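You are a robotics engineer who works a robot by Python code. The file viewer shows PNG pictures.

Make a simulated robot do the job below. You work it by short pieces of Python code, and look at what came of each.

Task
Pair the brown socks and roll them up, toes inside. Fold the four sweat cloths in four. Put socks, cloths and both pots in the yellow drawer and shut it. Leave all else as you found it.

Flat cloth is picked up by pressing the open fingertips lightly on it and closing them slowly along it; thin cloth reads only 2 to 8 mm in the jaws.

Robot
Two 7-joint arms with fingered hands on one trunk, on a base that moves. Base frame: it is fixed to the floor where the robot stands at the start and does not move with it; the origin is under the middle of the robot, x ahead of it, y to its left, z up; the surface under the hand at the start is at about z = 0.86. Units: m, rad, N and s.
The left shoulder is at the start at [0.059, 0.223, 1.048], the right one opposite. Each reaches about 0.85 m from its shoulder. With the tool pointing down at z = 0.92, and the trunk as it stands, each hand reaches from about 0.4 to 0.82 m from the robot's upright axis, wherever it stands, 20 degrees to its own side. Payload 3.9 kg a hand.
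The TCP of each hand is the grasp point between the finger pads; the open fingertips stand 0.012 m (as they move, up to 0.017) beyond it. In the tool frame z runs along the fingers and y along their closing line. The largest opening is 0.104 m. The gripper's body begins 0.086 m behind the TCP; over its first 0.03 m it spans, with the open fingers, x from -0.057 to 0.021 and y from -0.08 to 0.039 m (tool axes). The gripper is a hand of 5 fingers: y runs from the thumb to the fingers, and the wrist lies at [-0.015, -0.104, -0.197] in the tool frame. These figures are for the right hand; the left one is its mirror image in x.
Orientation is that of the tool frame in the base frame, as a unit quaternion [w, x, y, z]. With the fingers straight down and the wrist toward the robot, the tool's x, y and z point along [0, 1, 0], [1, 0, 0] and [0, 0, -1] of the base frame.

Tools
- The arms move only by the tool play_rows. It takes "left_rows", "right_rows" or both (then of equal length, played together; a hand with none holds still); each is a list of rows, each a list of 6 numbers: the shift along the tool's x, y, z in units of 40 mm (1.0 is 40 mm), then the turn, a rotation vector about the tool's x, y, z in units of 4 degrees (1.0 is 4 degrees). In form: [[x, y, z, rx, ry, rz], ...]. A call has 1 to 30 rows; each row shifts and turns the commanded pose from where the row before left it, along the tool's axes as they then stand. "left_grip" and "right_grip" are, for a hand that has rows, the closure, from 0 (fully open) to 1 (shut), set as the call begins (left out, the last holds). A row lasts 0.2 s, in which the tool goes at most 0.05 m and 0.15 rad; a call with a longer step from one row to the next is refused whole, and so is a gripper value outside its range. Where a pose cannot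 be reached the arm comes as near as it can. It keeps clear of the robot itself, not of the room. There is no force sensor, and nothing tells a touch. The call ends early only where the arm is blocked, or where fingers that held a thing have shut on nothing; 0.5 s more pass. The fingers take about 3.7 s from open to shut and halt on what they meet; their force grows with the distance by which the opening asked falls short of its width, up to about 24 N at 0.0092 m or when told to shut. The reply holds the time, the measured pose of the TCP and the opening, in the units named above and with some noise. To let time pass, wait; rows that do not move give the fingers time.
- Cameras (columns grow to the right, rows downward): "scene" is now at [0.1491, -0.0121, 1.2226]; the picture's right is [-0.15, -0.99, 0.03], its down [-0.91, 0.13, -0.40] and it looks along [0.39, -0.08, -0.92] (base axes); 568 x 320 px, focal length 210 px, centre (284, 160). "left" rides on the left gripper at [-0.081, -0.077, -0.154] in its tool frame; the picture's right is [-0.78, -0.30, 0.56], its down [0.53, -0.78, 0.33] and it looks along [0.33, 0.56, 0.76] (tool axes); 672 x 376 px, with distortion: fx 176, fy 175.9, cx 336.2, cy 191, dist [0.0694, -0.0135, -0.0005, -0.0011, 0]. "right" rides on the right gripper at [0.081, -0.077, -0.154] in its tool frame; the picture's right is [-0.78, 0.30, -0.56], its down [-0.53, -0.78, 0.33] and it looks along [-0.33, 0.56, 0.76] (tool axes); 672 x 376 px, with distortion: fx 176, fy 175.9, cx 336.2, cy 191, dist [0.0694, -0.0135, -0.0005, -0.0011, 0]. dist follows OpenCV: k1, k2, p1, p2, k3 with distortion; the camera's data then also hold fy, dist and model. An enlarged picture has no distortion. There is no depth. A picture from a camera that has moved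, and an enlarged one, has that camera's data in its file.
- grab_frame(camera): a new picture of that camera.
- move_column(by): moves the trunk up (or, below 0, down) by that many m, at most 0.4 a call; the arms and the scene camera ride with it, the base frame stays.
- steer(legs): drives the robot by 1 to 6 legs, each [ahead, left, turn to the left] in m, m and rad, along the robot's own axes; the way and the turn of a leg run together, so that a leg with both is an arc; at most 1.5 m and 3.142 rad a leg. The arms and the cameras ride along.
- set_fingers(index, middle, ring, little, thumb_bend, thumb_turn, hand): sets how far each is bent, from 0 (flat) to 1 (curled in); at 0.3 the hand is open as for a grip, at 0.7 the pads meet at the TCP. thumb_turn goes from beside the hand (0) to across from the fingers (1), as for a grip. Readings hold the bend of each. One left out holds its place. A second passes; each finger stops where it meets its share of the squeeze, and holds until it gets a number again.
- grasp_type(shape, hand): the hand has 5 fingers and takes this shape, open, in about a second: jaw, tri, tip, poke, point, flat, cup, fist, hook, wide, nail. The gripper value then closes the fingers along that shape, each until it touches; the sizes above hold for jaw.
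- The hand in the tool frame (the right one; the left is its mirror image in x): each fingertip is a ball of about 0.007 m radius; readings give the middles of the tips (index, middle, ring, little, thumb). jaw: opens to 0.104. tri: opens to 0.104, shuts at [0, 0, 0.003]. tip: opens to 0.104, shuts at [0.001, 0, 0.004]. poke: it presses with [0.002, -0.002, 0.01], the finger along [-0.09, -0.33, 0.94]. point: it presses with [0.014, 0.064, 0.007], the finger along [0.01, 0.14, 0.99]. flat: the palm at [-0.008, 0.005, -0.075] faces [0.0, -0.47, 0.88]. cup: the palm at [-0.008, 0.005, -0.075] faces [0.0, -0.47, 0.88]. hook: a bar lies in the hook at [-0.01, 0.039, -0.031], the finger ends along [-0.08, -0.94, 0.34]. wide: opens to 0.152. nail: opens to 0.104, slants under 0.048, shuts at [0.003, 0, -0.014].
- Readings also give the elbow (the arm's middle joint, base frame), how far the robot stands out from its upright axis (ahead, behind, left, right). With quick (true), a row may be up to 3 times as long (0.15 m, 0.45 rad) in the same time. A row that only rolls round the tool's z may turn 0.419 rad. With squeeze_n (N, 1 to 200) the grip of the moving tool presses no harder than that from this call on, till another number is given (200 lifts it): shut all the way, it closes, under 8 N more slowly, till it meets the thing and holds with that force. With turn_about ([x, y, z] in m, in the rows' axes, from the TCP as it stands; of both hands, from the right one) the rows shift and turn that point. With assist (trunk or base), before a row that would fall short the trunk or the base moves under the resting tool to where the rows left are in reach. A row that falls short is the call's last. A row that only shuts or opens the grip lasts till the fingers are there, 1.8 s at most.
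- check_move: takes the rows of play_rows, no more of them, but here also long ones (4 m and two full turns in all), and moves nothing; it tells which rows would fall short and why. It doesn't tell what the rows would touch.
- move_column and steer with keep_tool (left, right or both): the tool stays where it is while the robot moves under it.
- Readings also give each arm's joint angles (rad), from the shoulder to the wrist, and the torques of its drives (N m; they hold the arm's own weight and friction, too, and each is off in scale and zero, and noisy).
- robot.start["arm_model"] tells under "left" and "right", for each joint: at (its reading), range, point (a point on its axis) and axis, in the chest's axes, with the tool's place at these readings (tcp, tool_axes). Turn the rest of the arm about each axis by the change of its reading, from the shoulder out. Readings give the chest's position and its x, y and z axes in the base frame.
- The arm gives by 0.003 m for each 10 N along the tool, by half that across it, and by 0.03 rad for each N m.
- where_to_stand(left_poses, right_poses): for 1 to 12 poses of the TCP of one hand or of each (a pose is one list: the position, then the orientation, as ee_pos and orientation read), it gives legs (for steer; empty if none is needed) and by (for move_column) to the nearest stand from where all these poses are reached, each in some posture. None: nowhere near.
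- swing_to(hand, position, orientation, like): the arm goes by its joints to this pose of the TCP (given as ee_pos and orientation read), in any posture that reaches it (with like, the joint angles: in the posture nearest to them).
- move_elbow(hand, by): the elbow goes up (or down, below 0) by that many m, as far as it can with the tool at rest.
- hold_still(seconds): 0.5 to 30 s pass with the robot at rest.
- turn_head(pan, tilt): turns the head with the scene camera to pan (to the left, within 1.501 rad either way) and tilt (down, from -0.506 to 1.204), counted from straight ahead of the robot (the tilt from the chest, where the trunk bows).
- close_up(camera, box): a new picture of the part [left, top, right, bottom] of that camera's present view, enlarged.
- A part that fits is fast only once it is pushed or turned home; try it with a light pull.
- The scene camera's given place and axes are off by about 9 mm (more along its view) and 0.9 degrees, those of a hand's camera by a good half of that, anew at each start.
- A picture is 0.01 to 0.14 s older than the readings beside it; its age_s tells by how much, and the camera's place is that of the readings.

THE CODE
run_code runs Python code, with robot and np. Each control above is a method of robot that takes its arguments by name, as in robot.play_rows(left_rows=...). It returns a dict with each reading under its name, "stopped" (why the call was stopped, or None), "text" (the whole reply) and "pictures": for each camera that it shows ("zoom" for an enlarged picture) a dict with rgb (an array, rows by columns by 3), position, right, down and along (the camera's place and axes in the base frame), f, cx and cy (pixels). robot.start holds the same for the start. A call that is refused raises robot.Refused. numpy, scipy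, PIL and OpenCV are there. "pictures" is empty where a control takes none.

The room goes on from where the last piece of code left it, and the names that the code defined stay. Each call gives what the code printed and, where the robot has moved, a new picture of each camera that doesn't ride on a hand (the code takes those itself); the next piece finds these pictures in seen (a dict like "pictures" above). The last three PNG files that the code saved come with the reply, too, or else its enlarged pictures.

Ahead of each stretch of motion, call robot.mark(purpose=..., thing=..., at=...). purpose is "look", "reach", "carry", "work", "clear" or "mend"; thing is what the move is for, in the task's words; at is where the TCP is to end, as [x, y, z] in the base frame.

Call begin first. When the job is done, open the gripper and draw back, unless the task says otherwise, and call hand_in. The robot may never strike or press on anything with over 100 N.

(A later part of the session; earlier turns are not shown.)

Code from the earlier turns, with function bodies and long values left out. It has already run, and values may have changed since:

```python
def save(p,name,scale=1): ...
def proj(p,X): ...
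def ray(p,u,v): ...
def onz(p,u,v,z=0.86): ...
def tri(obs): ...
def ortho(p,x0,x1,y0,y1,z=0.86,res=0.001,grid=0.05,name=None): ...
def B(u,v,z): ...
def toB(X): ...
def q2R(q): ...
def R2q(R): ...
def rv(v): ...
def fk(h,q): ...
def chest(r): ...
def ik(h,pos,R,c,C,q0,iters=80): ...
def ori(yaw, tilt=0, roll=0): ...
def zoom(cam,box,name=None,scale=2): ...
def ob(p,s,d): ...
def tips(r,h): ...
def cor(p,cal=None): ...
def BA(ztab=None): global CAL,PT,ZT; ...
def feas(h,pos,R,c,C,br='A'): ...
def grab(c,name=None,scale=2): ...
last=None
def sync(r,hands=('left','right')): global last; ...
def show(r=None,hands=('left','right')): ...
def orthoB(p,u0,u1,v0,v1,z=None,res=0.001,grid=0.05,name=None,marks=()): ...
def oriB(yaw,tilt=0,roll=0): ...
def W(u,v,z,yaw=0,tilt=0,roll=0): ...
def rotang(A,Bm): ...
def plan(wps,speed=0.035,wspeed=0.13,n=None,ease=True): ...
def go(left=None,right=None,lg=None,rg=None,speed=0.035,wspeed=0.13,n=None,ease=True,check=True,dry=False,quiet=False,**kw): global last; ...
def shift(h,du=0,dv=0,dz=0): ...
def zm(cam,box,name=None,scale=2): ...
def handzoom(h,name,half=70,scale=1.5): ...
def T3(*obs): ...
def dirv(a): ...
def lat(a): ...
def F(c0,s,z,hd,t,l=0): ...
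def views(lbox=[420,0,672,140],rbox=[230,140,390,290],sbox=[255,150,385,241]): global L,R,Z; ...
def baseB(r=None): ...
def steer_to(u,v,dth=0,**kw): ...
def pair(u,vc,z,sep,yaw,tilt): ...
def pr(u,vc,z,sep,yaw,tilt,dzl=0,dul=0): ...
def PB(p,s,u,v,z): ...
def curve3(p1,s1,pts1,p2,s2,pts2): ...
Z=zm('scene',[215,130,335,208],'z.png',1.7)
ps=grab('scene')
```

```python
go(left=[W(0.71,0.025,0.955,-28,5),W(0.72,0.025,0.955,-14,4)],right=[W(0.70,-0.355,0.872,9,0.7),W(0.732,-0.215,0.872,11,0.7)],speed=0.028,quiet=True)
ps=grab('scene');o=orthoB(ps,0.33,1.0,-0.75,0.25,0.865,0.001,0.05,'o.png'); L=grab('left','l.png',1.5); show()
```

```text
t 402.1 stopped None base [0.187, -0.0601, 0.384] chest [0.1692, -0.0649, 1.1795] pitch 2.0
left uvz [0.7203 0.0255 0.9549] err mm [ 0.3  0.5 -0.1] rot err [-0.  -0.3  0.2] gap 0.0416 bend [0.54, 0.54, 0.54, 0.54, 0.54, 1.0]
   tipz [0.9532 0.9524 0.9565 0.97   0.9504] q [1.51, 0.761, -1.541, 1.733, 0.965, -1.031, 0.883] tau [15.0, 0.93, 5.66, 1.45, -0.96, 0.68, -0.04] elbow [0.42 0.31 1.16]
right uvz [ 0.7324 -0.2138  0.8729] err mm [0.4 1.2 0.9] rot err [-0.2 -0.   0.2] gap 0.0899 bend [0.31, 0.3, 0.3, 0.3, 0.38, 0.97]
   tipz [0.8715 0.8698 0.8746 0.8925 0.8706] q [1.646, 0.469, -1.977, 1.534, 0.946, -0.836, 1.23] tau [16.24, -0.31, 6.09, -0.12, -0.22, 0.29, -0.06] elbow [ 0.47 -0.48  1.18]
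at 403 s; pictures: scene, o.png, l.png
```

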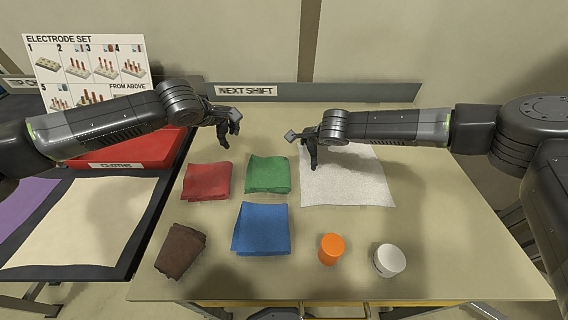

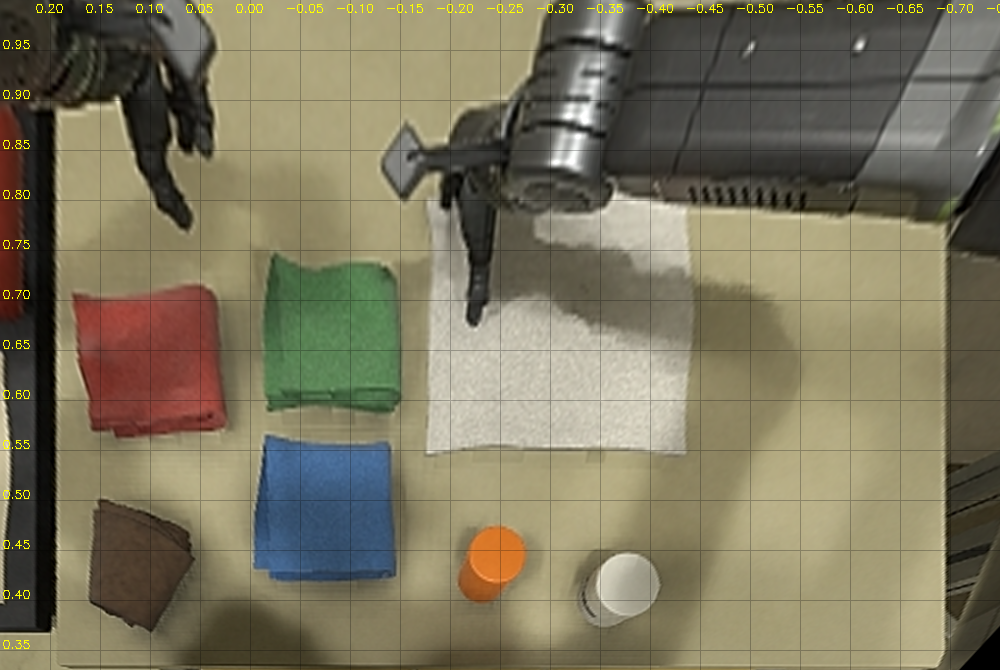

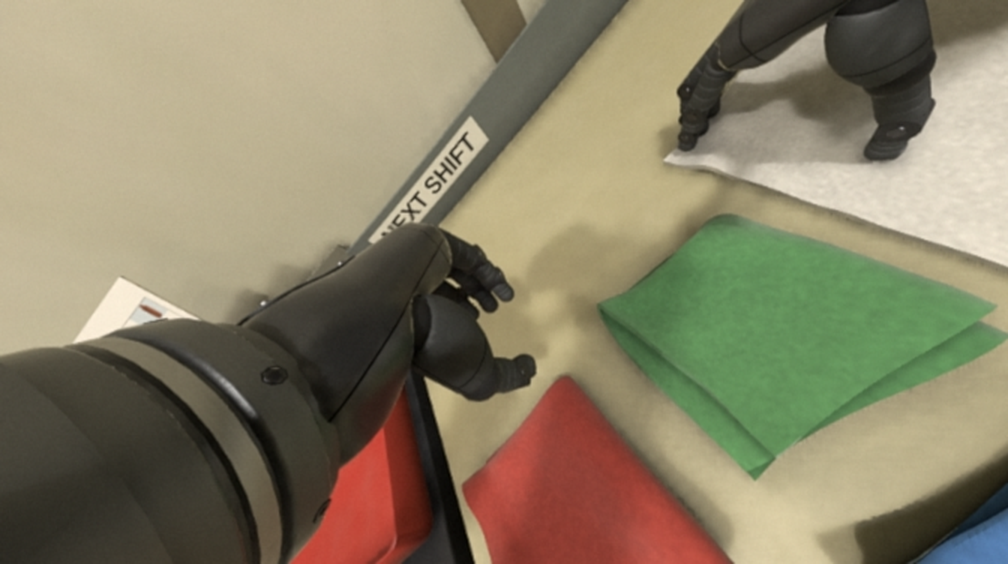

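```python
c,C=chest(last)
for h,ws in [('right',[W(0.79,-0.41,0.872,14,-1),W(0.72,-0.41,0.958,14,10),W(0.64,-0.41,0.948,14,20),W(0.595,-0.41,0.894,14,26),W(0.54,-0.41,0.881,14,10)]),('left',[W(0.79,-0.205,0.872,-14,-1),W(0.72,-0.205,0.958,-14,10),W(0.595,-0.205,0.894,-14,26),W(0.54,-0.205,0.881,-14,10)])]:
    q=np.array(last[h+'_joint angles'])
    for w in ws:
        q,e,pts=ik(h,w[0],w[1],c,C,q,80)
        print(h,round(e,4),q.round(2),toB(np.array(pts)).round(2)[3:].tolist())
go(left=[W(0.72,0.02,0.955,-14,4),W(0.76,-0.08,0.94,-14,3),W(0.79,-0.205,0.895,-14,0),W(0.79,-0.205,0.872,-14,-1.5)],right=[W(0.737,-0.22,0.897,11,1),W(0.765,-0.32,0.925,12,2),W(0.79,-0.41,0.895,14,0),W(0.79,-0.41,0.872,14,-1.5)],dry=True)
```

```text
right 0.0 [ 1.64  0.7  -2.02  1.17  1.58 -0.58  0.3 ] [[0.43, -0.55, 1.18], [0.52, -0.53, 1.15], [0.7, -0.45, 1.07], [0.73, -0.44, 1.03]]
right 0.0 [ 1.9   1.02 -2.1   1.74  1.1  -0.57  0.79] [[0.35, -0.62, 1.22], [0.43, -0.58, 1.2], [0.59, -0.46, 1.13], [0.63, -0.45, 1.1]]
right 0.0 [ 1.76  1.31 -2.04  2.12  0.49 -0.58  1.19] [[0.27, -0.66, 1.19], [0.35, -0.61, 1.16], [0.48, -0.46, 1.1], [0.53, -0.45, 1.07]]
right 0.0 [ 1.45  1.4  -1.99  2.21 -0.18 -0.58  1.65] [[0.24, -0.67, 1.16], [0.31, -0.61, 1.11], [0.42, -0.47, 1.03], [0.47, -0.46, 1.0]]
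right 0.0 [ 1.62  1.45 -2.08  2.31  0.41 -0.69  1.18] [[0.23, -0.67, 1.17], [0.29, -0.61, 1.13], [0.41, -0.46, 1.06], [0.45, -0.45, 1.02]]
left 0.0002 [ 1.41 -0.08 -1.57  0.79  0.98 -0.96  0.8 ] [[0.49, 0.05, 1.11], [0.57, -0.01, 1.1], [0.7, -0.17, 1.07], [0.73, -0.17, 1.03]]
left 0.0001 [ 1.53  0.16 -1.61  1.47  0.73 -1.18  1.26] [[0.5, 0.13, 1.15], [0.54, 0.04, 1.15], [0.59, -0.16, 1.13], [0.63, -0.17, 1.1]]
left 0.0001 [ 1.34  0.2  -1.83  1.96  0.1  -1.51  1.74] [[0.48, 0.14, 1.09], [0.48, 0.05, 1.06], [0.42, -0.15, 1.03], [0.47, -0.16, 1.0]]
left 0.0 [ 1.33  0.18 -1.74  2.01  0.41 -1.57  1.67] [[0.48, 0.14, 1.09], [0.47, 0.04, 1.07], [0.41, -0.16, 1.06], [0.45, -0.17, 1.02]]
CHECK 11 rows: every row is in reach
at 405 s; pictures: scene
```

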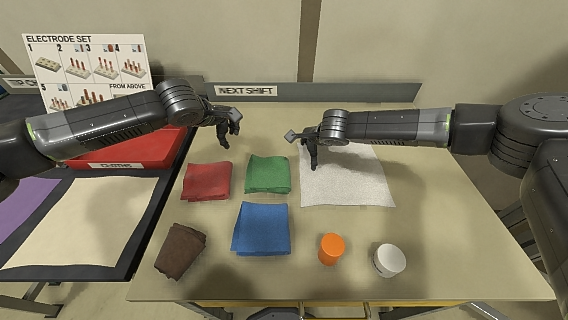

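```python
robot.mark(purpose='reach',thing='white sweat cloth, far corners',at=B(0.79,-0.41,0.872).tolist())
go(right=W(0.737,-0.222,0.897,11,1),n=2,ease=False,quiet=True)
go(left=[W(0.755,-0.07,0.945,-14,3),W(0.788,-0.205,0.905,-14,0)],right=[W(0.765,-0.325,0.922,12,2),W(0.788,-0.411,0.905,14,0)],rg=0.6,speed=0.028)
L=grab('left','l.png',1.5); R=grab('right','r.png',1.5); Z=zm('scene',[285,125,415,215],'z.png',1.7)
```

```text
t 410.5 stopped None base [0.187, -0.0601, 0.384] chest [0.171, -0.0668, 1.179] pitch 2.1
left uvz [ 0.7887 -0.2052  0.9048] err mm [ 0.7 -0.2 -0.2] rot err [-0.2 -0.   0.3] gap 0.0416 bend [0.54, 0.54, 0.54, 0.54, 0.54, 1.0]
   tipz [0.9011 0.9005 0.9047 0.918  0.9023] q [1.463, -0.024, -1.567, 0.909, 0.977, -1.009, 0.85] tau [17.49, 0.02, 4.49, 2.22, -0.88, 0.69, -0.05] elbow [0.49 0.07 1.13]
right uvz [ 0.7877 -0.4114  0.905 ] err mm [-0.3 -0.4  0. ] rot err [-0.2  0.2  0.2] gap 0.0411 bend [0.54, 0.54, 0.54, 0.54, 0.54, 1.0]
   tipz [0.9014 0.9018 0.9049 0.9167 0.9025] q [1.691, 0.757, -1.969, 1.258, 1.522, -0.642, 0.351] tau [18.27, -0.11, 6.85, -0.62, -0.21, 0.65, 0.0] elbow [ 0.42 -0.56  1.19]
at 411 s; pictures: scene, l.png, r.png, z.png
```

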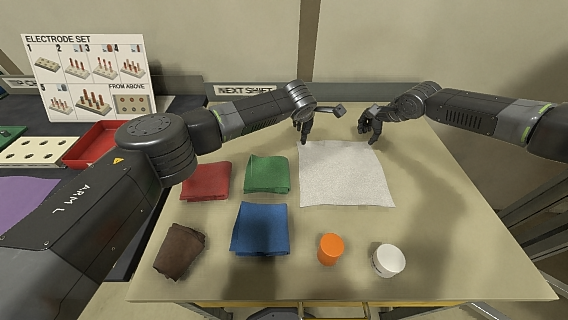

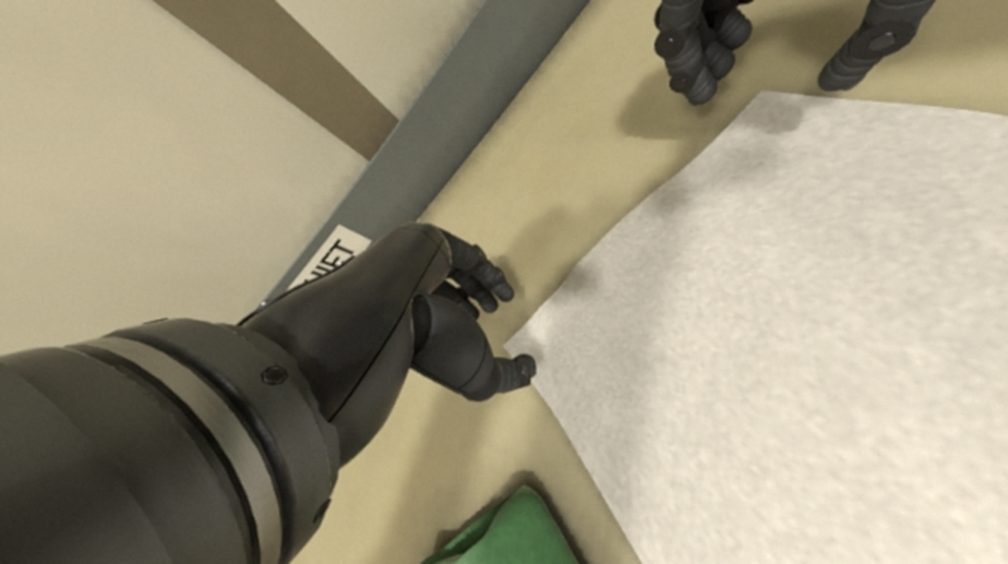

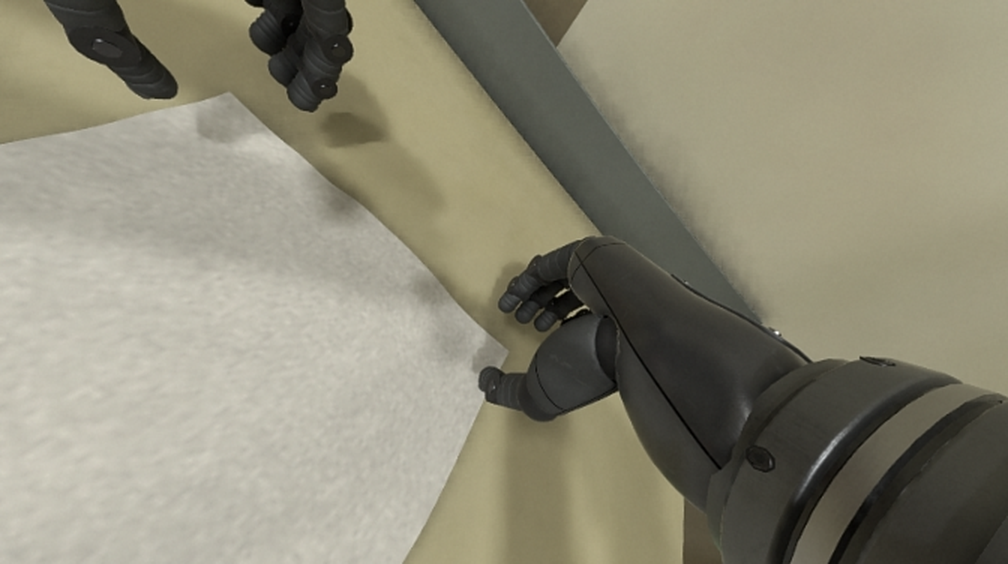

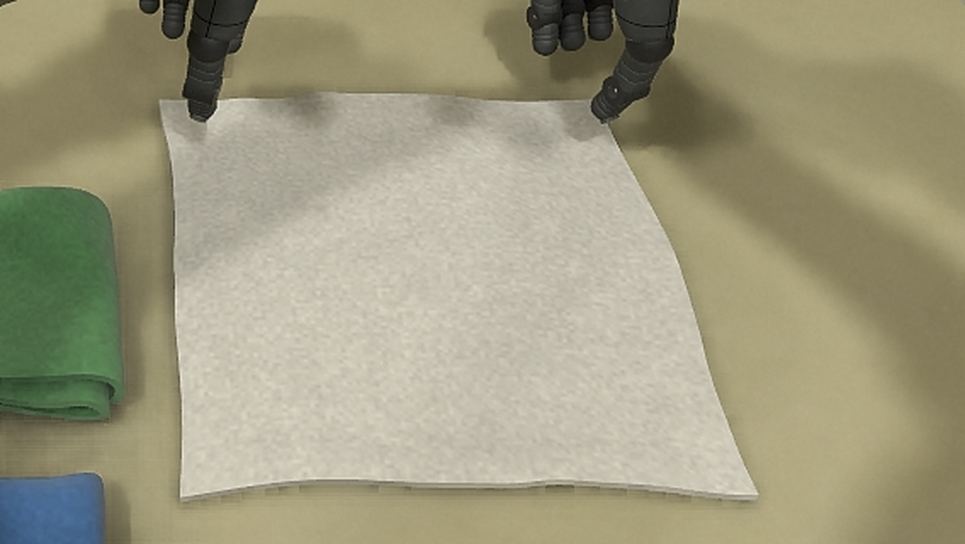

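```python
print('far left',PB(L,1.5,504,346,0.865),PB(R,1.5,229,92,0.865),PB(Z,1.7,160,99,0.865))
print('far right',PB(L,1.5,762,91,0.865),PB(R,1.5,508,352,0.865))
print('edge',PB(L,1.5,540,310,0.865),PB(L,1.5,610,230,0.865),PB(R,1.5,465,313,0.865),PB(R,1.5,395,235,0.865))
print('sides',PB(L,1.5,545,403,0.865),PB(R,1.5,482,410,0.865))
print('near',[PB(Z,1.7,x,y,0.865) for x,y in [(181,496),(320,480),(460,484),(570,481),(757,494)]])
```

```text
far left [ 0.8045 -0.1782  0.865 ] [ 0.8049 -0.1755  0.865 ] [ 0.8066 -0.1793  0.865 ]
far right [ 0.8073 -0.4354  0.865 ] [ 0.8051 -0.4359  0.865 ]
edge [ 0.8049 -0.2239  0.865 ] [ 0.8127 -0.3097  0.865 ] [ 0.8038 -0.3847  0.865 ] [ 0.8118 -0.3026  0.865 ]
sides [ 0.7464 -0.1819  0.865 ] [ 0.7548 -0.4413  0.865 ]
near [array([ 0.5449, -0.1768,  0.865 ]), array([ 0.5528, -0.2401,  0.865 ]), array([ 0.5506, -0.3031,  0.865 ]), array([ 0.552 , -0.3532,  0.865 ]), array([ 0.5452, -0.4356,  0.865 ])]
at 411 s; pictures: none, as the robot has not moved
```

```python
go(left=W(0.7885,-0.2045,0.8712,-14,-1.5),right=W(0.7895,-0.4095,0.8712,14,-1.5),n=4,ease=True)
robot.mark(purpose='work',thing='white sweat cloth, first fold',at=B(0.59,-0.41,0.894).tolist())
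go(left=W(0.7795,-0.2025,0.8712,-14,-1.5),right=W(0.7805,-0.4115,0.8712,14,-1.5),lg=1.0,rg=1.0,n=7,ease=False,squeeze_n=12,quiet=True)
go(left=[W(0.7725,-0.203,0.895,-14,0),W(0.7485,-0.203,0.935,-14,5)],right=[W(0.7735,-0.411,0.895,14,0),W(0.7495,-0.411,0.935,14,5)],speed=0.025)
L=zm('left',[280,100,520,290],'l.png',1.5);R=zm('right',[152,100,392,290],'r.png',1.5);Z=zm('scene',[275,110,425,215],'z.png',1.7)
```

```text
t 411.8 stopped None base [0.187, -0.0601, 0.384] chest [0.1702, -0.0669, 1.1791] pitch 2.0
left uvz [ 0.7886 -0.2045  0.8727] err mm [ 0.1 -0.   1.5] rot err [-0.2  0.3  0.3] gap 0.0417 bend [0.54, 0.54, 0.54, 0.54, 0.53, 1.0]
   tipz [0.8682 0.8677 0.872  0.8853 0.871 ] q [1.41, -0.061, -1.569, 0.819, 0.976, -0.972, 0.806] tau [16.09, -1.34, 3.49, 0.76, -0.61, 0.49, -0.08] elbow [0.49 0.06 1.11]
right uvz [ 0.7895 -0.4097  0.8731] err mm [ 0.  -0.2  1.9] rot err [-0.3  0.1  0.2] gap 0.0413 bend [0.54, 0.54, 0.54, 0.54, 0.54, 1.0]
   tipz [0.8688 0.8693 0.8723 0.8841 0.871 ] q [1.62, 0.719, -1.958, 1.192, 1.525, -0.616, 0.326] tau [15.67, -0.68, 6.12, -0.68, -0.04, 0.4, -0.06] elbow [ 0.43 -0.55  1.17]
t 415.4 stopped None base [0.187, -0.0601, 0.384] chest [0.1704, -0.067, 1.1791] pitch 2.1
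left uvz [ 0.749  -0.2027  0.9356] err mm [0.5 0.3 0.6] rot err [-0.   0.1  0.1] gap 0.0 bend [0.69, 0.71, 0.72, 0.72, 0.68, 1.0]
   tipz [0.9316 0.9322 0.9348 0.9482 0.9313] q [1.501, 0.112, -1.587, 1.278, 0.834, -1.11, 1.101] tau [16.53, -0.19, 4.99, 1.53, -1.26, 0.38, -0.03] elbow [0.5  0.11 1.14]
right uvz [ 0.7494 -0.411   0.9357] err mm [-0.1 -0.   0.7] rot err [-0.   0.2  0.3] gap 0.0 bend [0.68, 0.7, 0.72, 0.72, 0.69, 1.0]
   tipz [0.9306 0.9314 0.9349 0.9478 0.9313] q [1.778, 0.918, -1.991, 1.548, 1.288, -0.625, 0.592] tau [15.94, -1.59, 7.43, -1.15, -0.23, 0.54, -0.11] elbow [ 0.38 -0.6   1.21]
at 415 s; pictures: scene, l.png, r.png, z.png
```

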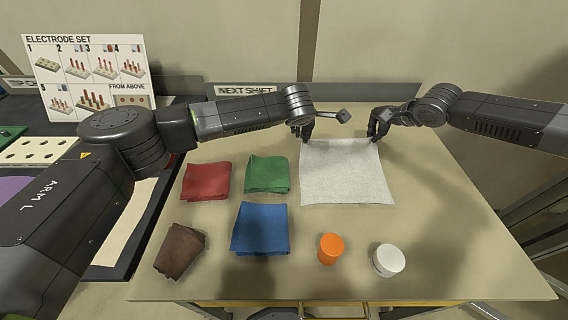

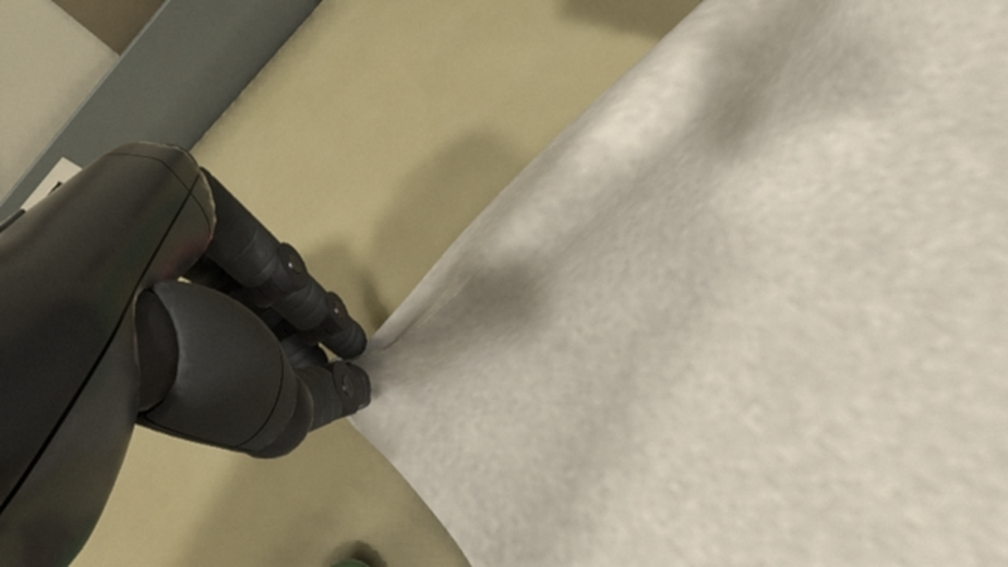

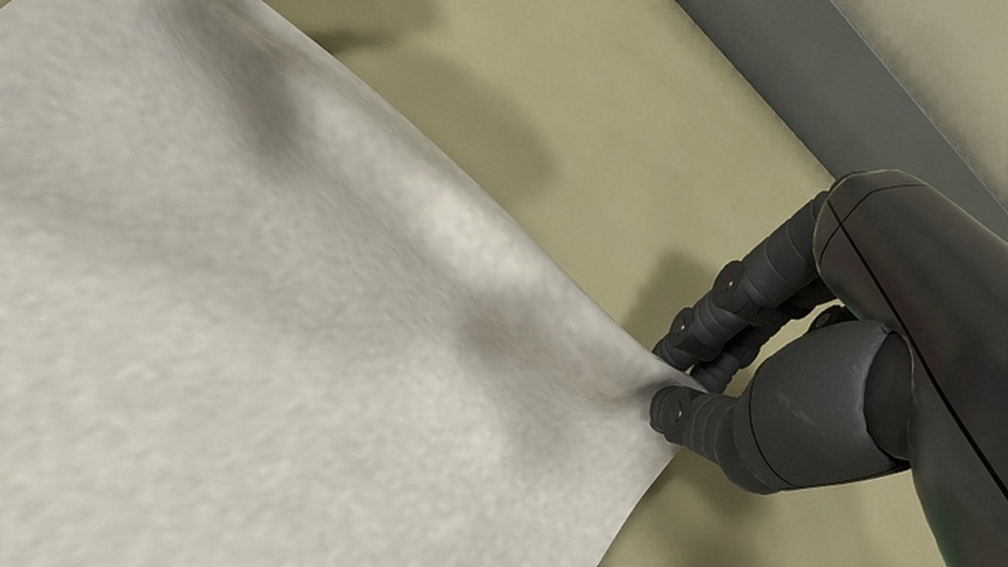

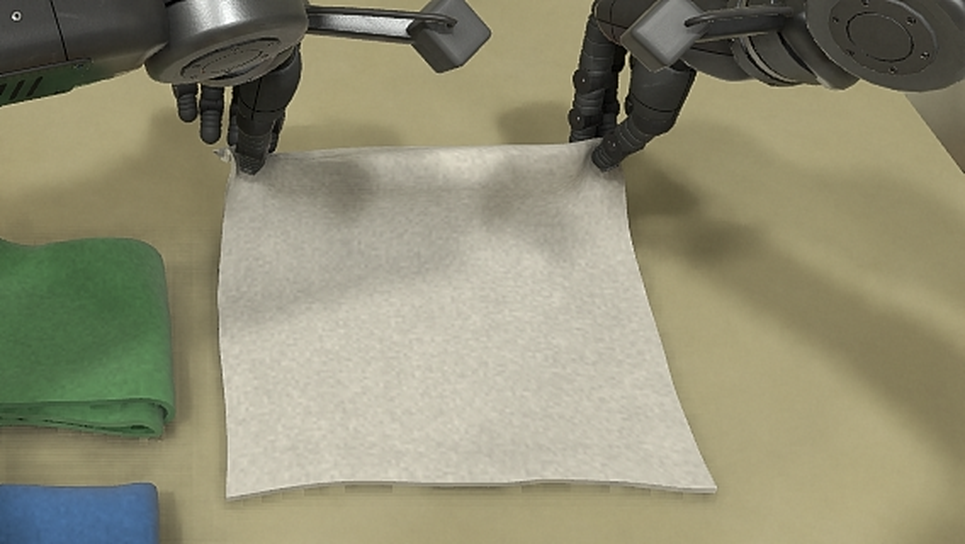

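```python
print([PB(Z,1.7,x,y,0.865) for x,y in [(227,496),(460,484),(716,488)]])
arc=[(0.7155,0.958,10),(0.6755,0.965,16),(0.6355,0.948,21),(0.6055,0.915,26),(0.592,0.894,27)]
go(left=[W(u,-0.2025+0.0002*i,z,-14,t) for i,(u,z,t) in enumerate(arc)],right=[W(u+0.001,-0.4105+0.0002*i,z,14,t) for i,(u,z,t) in enumerate(arc)],speed=0.025)
L=zm('left',[280,100,560,330],'l.png',1.5);R=zm('right',[112,100,392,330],'r.png',1.5);Z=zm('scene',[275,140,425,230],'z.png',1.7)
```

```text
[array([ 0.5486, -0.1785,  0.865 ]), array([ 0.5554, -0.3024,  0.865 ]), array([ 0.5527, -0.4376,  0.865 ])]
t 418.6 stopped None base [0.187, -0.0601, 0.384] chest [0.169, -0.0678, 1.179] pitch 2.0
left uvz [ 0.5928 -0.2014  0.894 ] err mm [ 0.8  0.3 -0. ] rot err [0.1 0.  0. ] gap 0.0 bend [0.69, 0.71, 0.72, 0.72, 0.68, 1.0]
   tipz [0.8916 0.8918 0.8931 0.9063 0.8851] q [1.34, 0.215, -1.85, 1.988, 0.073, -1.518, 1.758] tau [12.71, -0.17, 4.86, 3.29, -1.62, -0.27, 0.06] elbow [0.48 0.15 1.09]
right uvz [ 0.5921 -0.4097  0.8942] err mm [-0.9  0.   0.2] rot err [ 0.2  0.4 -0.2] gap 0.0 bend [0.68, 0.7, 0.72, 0.72, 0.69, 1.0]
   tipz [0.8914 0.8927 0.8931 0.9059 0.8873] q [1.319, 1.419, -1.855, 2.22, -0.195, -0.578, 1.642] tau [7.97, 3.49, 6.45, 2.18, -0.54, -0.14, -0.07] elbow [ 0.23 -0.67  1.15]
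at 419 s; pictures: scene, l.png, r.png, z.png
```

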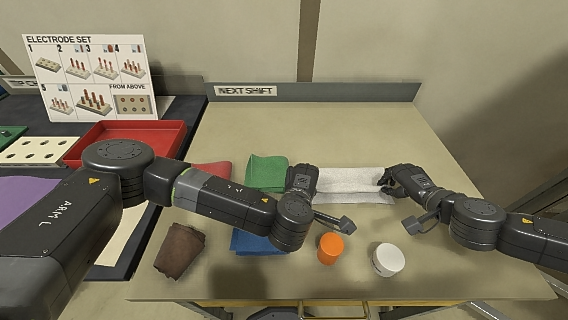

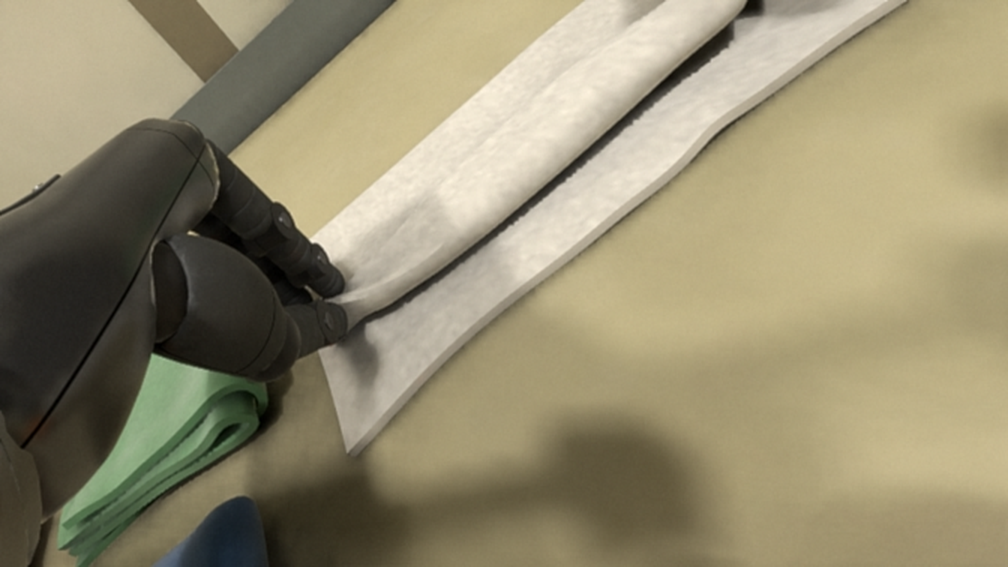

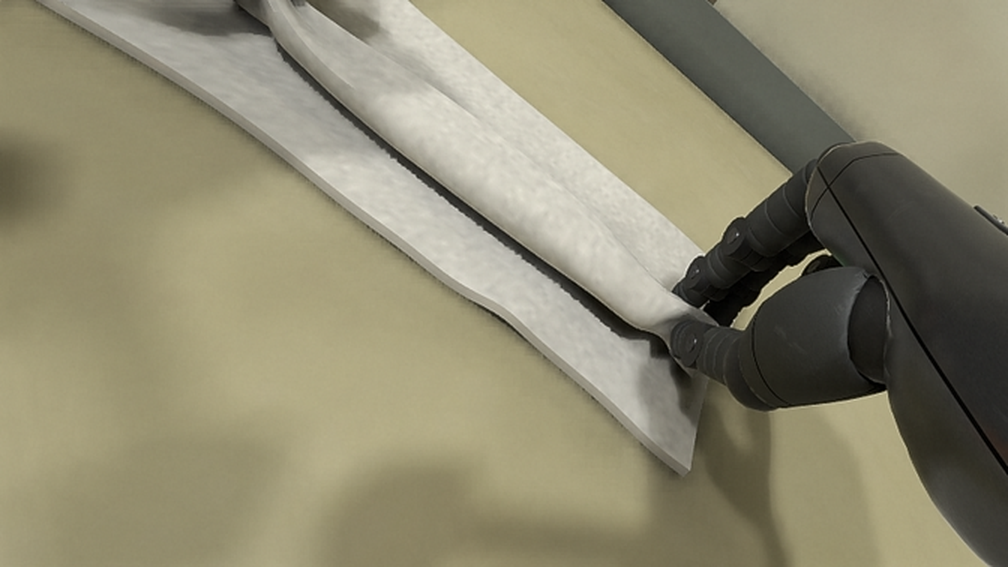

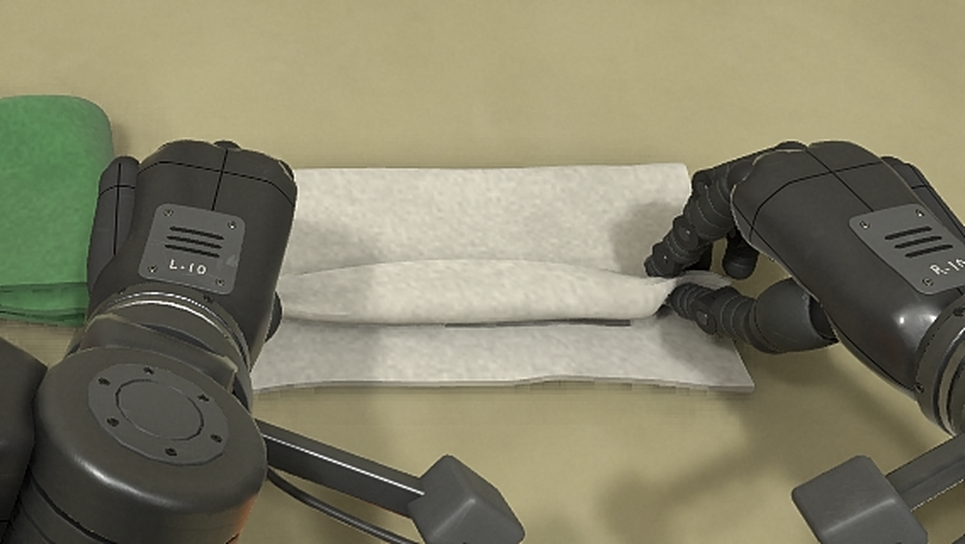

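```python
print('fold',[PB(Z,1.7,x,y,0.870) for x,y in [(300,170),(480,168),(680,164)]],'near',PB(Z,1.7,450,384,0.865),'belly',PB(Z,1.7,470,320,0.875),'curl end',PB(Z,1.7,450,260,0.88))
go(left=W(0.591,-0.202,0.887,-14,15),right=W(0.591,-0.41,0.887,14,15),lg=0.70,rg=0.70,n=5,ease=False)
L=zm('left',[280,100,560,330],'l.png',1.5);R=zm('right',[112,100,392,330],'r.png',1.5);Z=zm('scene',[275,140,425,230],'z.png',1.7)
```

```text
fold [array([ 0.6775, -0.2458,  0.87  ]), array([ 0.6787, -0.3394,  0.87  ]), array([ 0.6812, -0.4441,  0.87  ])] near [ 0.5543 -0.2999  0.865 ] belly [ 0.5821 -0.3126  0.875 ] curl end [ 0.6127 -0.3083  0.88  ]
t 420.1 stopped None base [0.187, -0.0601, 0.384] chest [0.169, -0.0677, 1.1799] pitch 2.0
left uvz [ 0.5914 -0.2015  0.8872] err mm [0.4 0.5 0.2] rot err [ 0.1 -0.2 -0.2] gap 0.0321 bend [0.58, 0.58, 0.58, 0.58, 0.57, 1.0]
   tipz [0.8892 0.8894 0.8932 0.9054 0.878 ] q [1.36, 0.22, -1.752, 1.934, 0.346, -1.447, 1.644] tau [13.72, -0.96, 4.85, 3.01, -1.69, -0.15, 0.02] elbow [0.48 0.15 1.1 ]
right uvz [ 0.5905 -0.4106  0.8871] err mm [-0.5 -0.6  0.1] rot err [-0.2  0.1  0.1] gap 0.031 bend [0.58, 0.58, 0.58, 0.58, 0.58, 1.0]
   tipz [0.8899 0.8894 0.8932 0.9051 0.8776] q [1.546, 1.36, -1.981, 2.19, 0.332, -0.625, 1.271] tau [8.85, 0.32, 6.72, 1.76, -0.57, 0.19, -0.03] elbow [ 0.25 -0.67  1.17]
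at 420 s; pictures: scene, l.png, r.png, z.png
```

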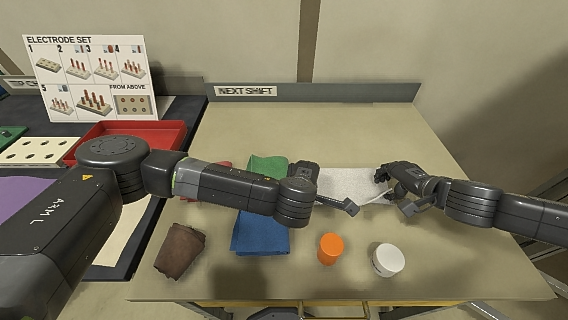

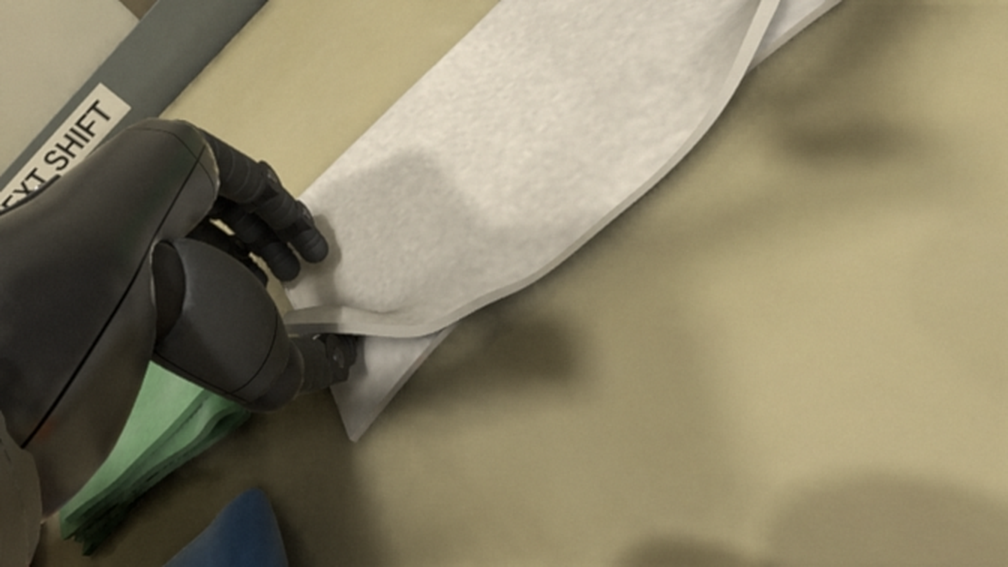

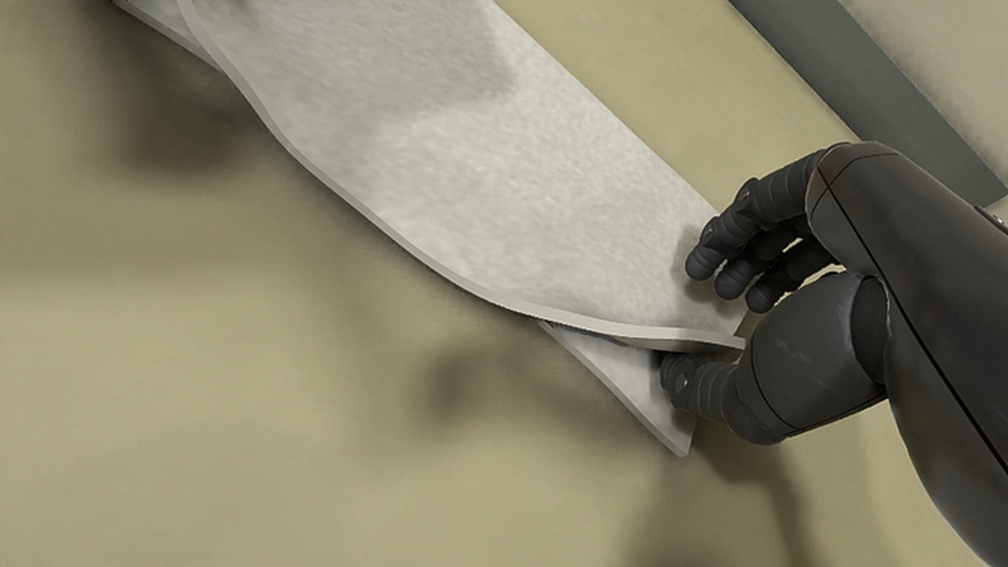

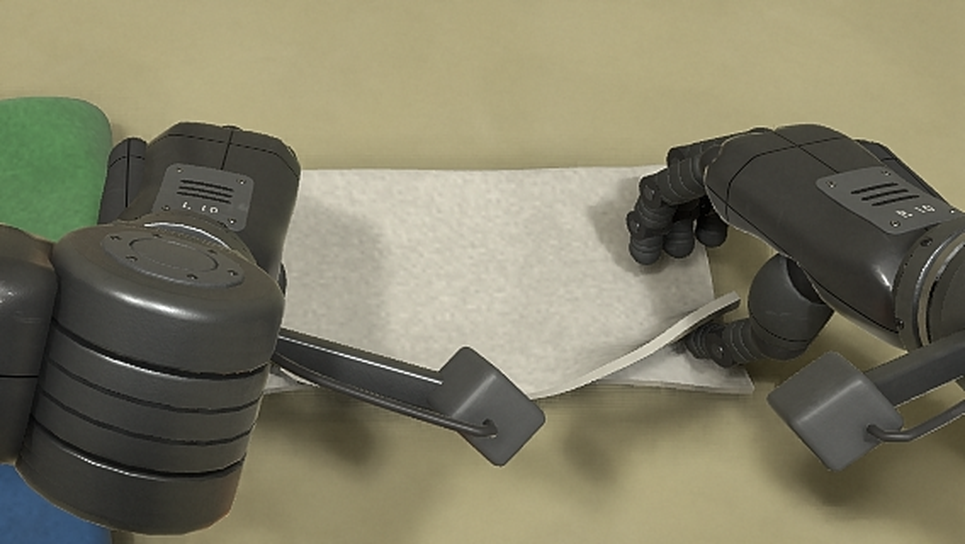

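```python
sw=[(0.575,0.885,12),(0.545,0.884,10),(0.535,0.898,9),(0.54,0.93,8)]
go(left=[W(u,-0.202,z,-14,t) for u,z,t in sw],right=[W(u,-0.41,z,14,t) for u,z,t in sw],speed=0.014)
L=zm('left',[280,80,580,330],'l.png',1.5);R=zm('right',[92,80,392,330],'r.png',1.5);Z=zm('scene',[275,140,425,230],'z.png',1.7)
c,C=chest(last)
for h,ws in [('right',[W(0.58,-0.3,0.93,50,5),W(0.612,-0.195,0.873,90,-2),W(0.612,-0.30,0.958,90,18),W(0.612,-0.39,0.898,90,28),W(0.612,-0.44,0.89,90,6)]),('left',[W(0.58,-0.3,0.93,-50,5),W(0.612,-0.42,0.873,-90,-2),W(0.612,-0.31,0.958,-90,18),W(0.612,-0.22,0.898,-90,28)])]:
    q=np.array(last[h+'_joint angles'])
    for w in ws:
        q,e,pts=ik(h,w[0],w[1],c,C,q,80)
        print(h,round(e,4),q.round(2),toB(np.array(pts)).round(2)[3:].tolist())
```

```text
t 422.3 stopped None base [0.187, -0.0601, 0.384] chest [0.1687, -0.0679, 1.1799] pitch 1.9
left uvz [ 0.54   -0.2014  0.9304] err mm [0.  0.6 0.4] rot err [ 0.  -0.1 -0.1] gap 0.0321 bend [0.58, 0.58, 0.58, 0.58, 0.57, 1.0]
   tipz [0.9297 0.9299 0.9337 0.946  0.924 ] q [1.429, 0.194, -1.648, 2.066, 0.581, -1.609, 1.634] tau [12.73, -1.0, 4.84, 2.21, -1.55, 0.0, 0.03] elbow [0.49 0.14 1.12]
right uvz [ 0.5396 -0.4104  0.93  ] err mm [-0.4 -0.4  0. ] rot err [-0.5  0.   0.2] gap 0.0309 bend [0.58, 0.58, 0.58, 0.58, 0.58, 1.0]
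   tipz [0.9301 0.9297 0.9335 0.9455 0.9232] q [1.681, 1.487, -1.927, 2.365, 0.728, -0.803, 0.972] tau [7.34, -0.21, 6.55, 1.52, -0.42, 0.38, -0.1] elbow [ 0.21 -0.67  1.18]
right 0.0002 [ 1.77  1.09 -1.98  2.08  1.38 -0.58  0.18] [[0.33, -0.63, 1.2], [0.4, -0.57, 1.17], [0.51, -0.4, 1.12], [0.54, -0.37, 1.08]]
right 0.0 [ 1.57  0.6  -1.85  1.57  2.01 -0.8  -0.84] [[0.45, -0.52, 1.16], [0.52, -0.45, 1.13], [0.63, -0.29, 1.07], [0.63, -0.26, 1.03]]
right 0.0003 [ 1.47  0.97 -1.58  1.56  2.42 -1.02 -1.31] [[0.37, -0.61, 1.15], [0.46, -0.57, 1.14], [0.63, -0.46, 1.11], [0.63, -0.42, 1.08]]
right 0.0001 [ 1.24  1.03 -1.5   1.25  2.66 -1.25 -1.75] [[0.34, -0.62, 1.11], [0.44, -0.62, 1.08], [0.63, -0.57, 1.02], [0.63, -0.52, 1.0]]
right 0.0 [ 1.43  1.07 -1.63  1.35  2.31 -1.21 -1.53] [[0.34, -0.63, 1.15], [0.43, -0.62, 1.12], [0.63, -0.56, 1.08], [0.63, -0.53, 1.03]]
left 0.0001 [ 1.51  0.09 -1.66  1.65  0.91 -0.96  0.91] [[0.5, 0.1, 1.15], [0.52, 0.01, 1.14], [0.51, -0.2, 1.12], [0.54, -0.23, 1.08]]
left 0.0279 [ 1.31 -0.37 -1.41  0.7   1.5  -0.96 -0.58] [[0.46, -0.04, 1.12], [0.52, -0.12, 1.1], [0.62, -0.3, 1.07], [0.62, -0.33, 1.03]]
left 0.0001 [ 1.25  0.11 -1.24  1.31  1.63 -0.89 -0.59] [[0.48, 0.11, 1.07], [0.54, 0.03, 1.08], [0.63, -0.15, 1.11], [0.63, -0.19, 1.08]]
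left 0.0 [ 0.99  0.36 -1.12  1.44  1.82 -0.83 -0.96] [[0.43, 0.19, 1.01], [0.5, 0.13, 1.0], [0.63, -0.04, 1.02], [0.63, -0.09, 1.0]]
at 422 s; pictures: scene, l.png, r.png, z.png
```

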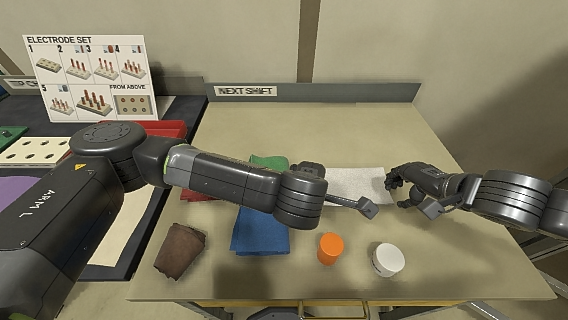

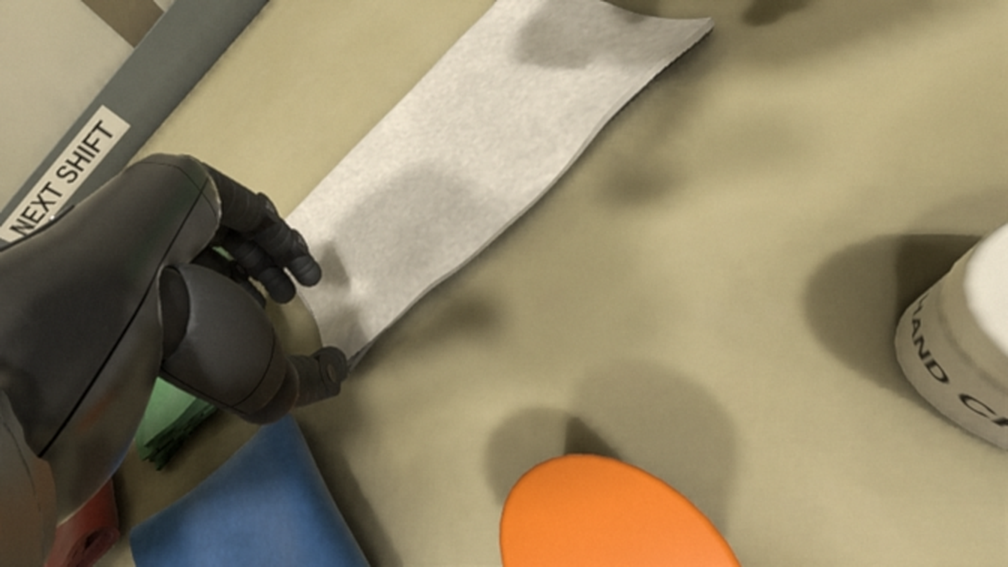

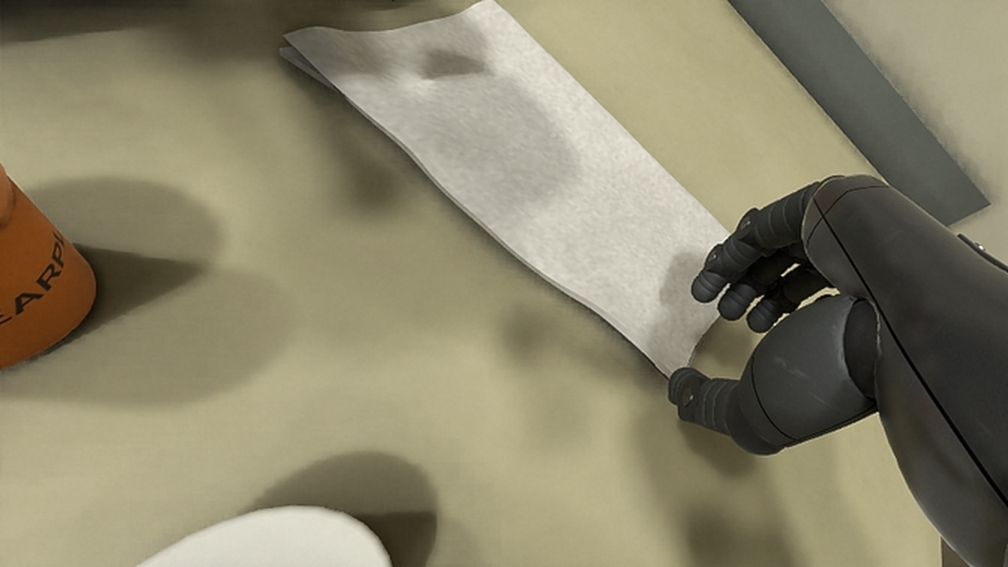

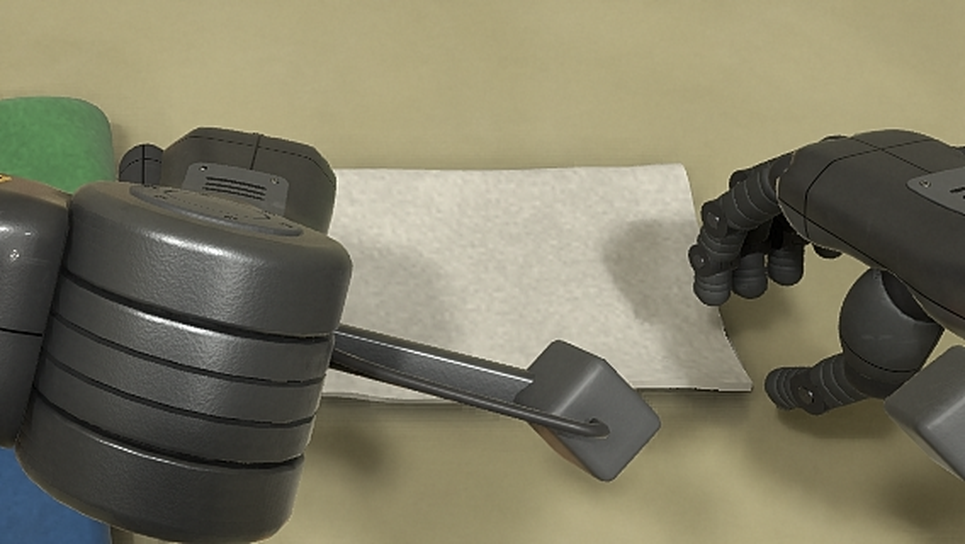

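```python
print(PB(R,1.5,285,36,0.869),PB(R,1.5,281,49,0.865),PB(R,1.5,400,27,0.869),PB(R,1.5,480,2,0.869),PB(L,1.5,320,335,0.869),PB(L,1.5,305,300,0.869))
print('right end',PB(Z,1.7,750,388,0.867),PB(Z,1.7,722,320,0.869),PB(Z,1.7,684,166,0.869))
robot.mark(purpose='reach',thing='white sweat cloth, left end',at=B(0.61,-0.198,0.872).tolist())
go(left=[W(0.575,-0.04,0.965,-28,8),W(0.62,0.10,0.98,-45,8)],right=[W(0.58,-0.335,0.94,50,5),W(0.61,-0.198,0.90,90,0)],rg=0.60)
R=zm('right',[242,130,422,300],'r.png',1.5);Z=zm('scene',[270,140,410,220],'z.png',1.7);L=grab('left','l.png',1.5)
print(toB(tips(last,'right')).round(4))
```

```text
[ 0.5496 -0.1755  0.869 ] [ 0.5454 -0.1782  0.865 ] [ 0.6027 -0.1821  0.869 ] [ 0.6681 -0.1752  0.869 ] [ 0.5751 -0.1798  0.869 ] [ 0.6048 -0.1835  0.869 ]
right end [ 0.5512 -0.4354  0.867 ] [ 0.5865 -0.4341  0.869 ] [ 0.6817 -0.4472  0.869 ]
t 425.9 stopped None base [0.187, -0.0601, 0.384] chest [0.1683, -0.0647, 1.1805] pitch 1.9
left uvz [0.6206 0.1007 0.9796] err mm [ 0.6  0.7 -0.4] rot err [-0.1 -0.3 -0. ] gap 0.0321 bend [0.58, 0.58, 0.58, 0.58, 0.57, 1.0]
   tipz [0.9789 0.9791 0.9829 0.9951 0.9731] q [1.613, 1.213, -1.639, 1.97, 1.58, -0.726, -0.038] tau [10.0, 0.2, 5.3, 1.29, -0.31, 1.21, 0.03] elbow [0.31 0.4  1.18]
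right uvz [ 0.6106 -0.1982  0.9009] err mm [ 0.6 -0.2  0.9] rot err [-0.2 -0.  -0.1] gap 0.0401 bend [0.54, 0.54, 0.54, 0.54, 0.56, 1.0]
   tipz [0.8973 0.8971 0.9013 0.9129 0.8974] q [1.571, 0.661, -1.773, 1.62, 2.009, -0.848, -0.838] tau [15.88, 0.56, 7.91, 0.53, 0.47, 0.44, -0.08] elbow [ 0.44 -0.53  1.17]
[[ 0.6056 -0.1701  0.8973]
 [ 0.6213 -0.1701  0.8971]
 [ 0.6373 -0.1706  0.9013]
 [ 0.6539 -0.168   0.9129]
 [ 0.6109 -0.2266  0.8974]]
at 426 s; pictures: scene, r.png, z.png, l.png
```

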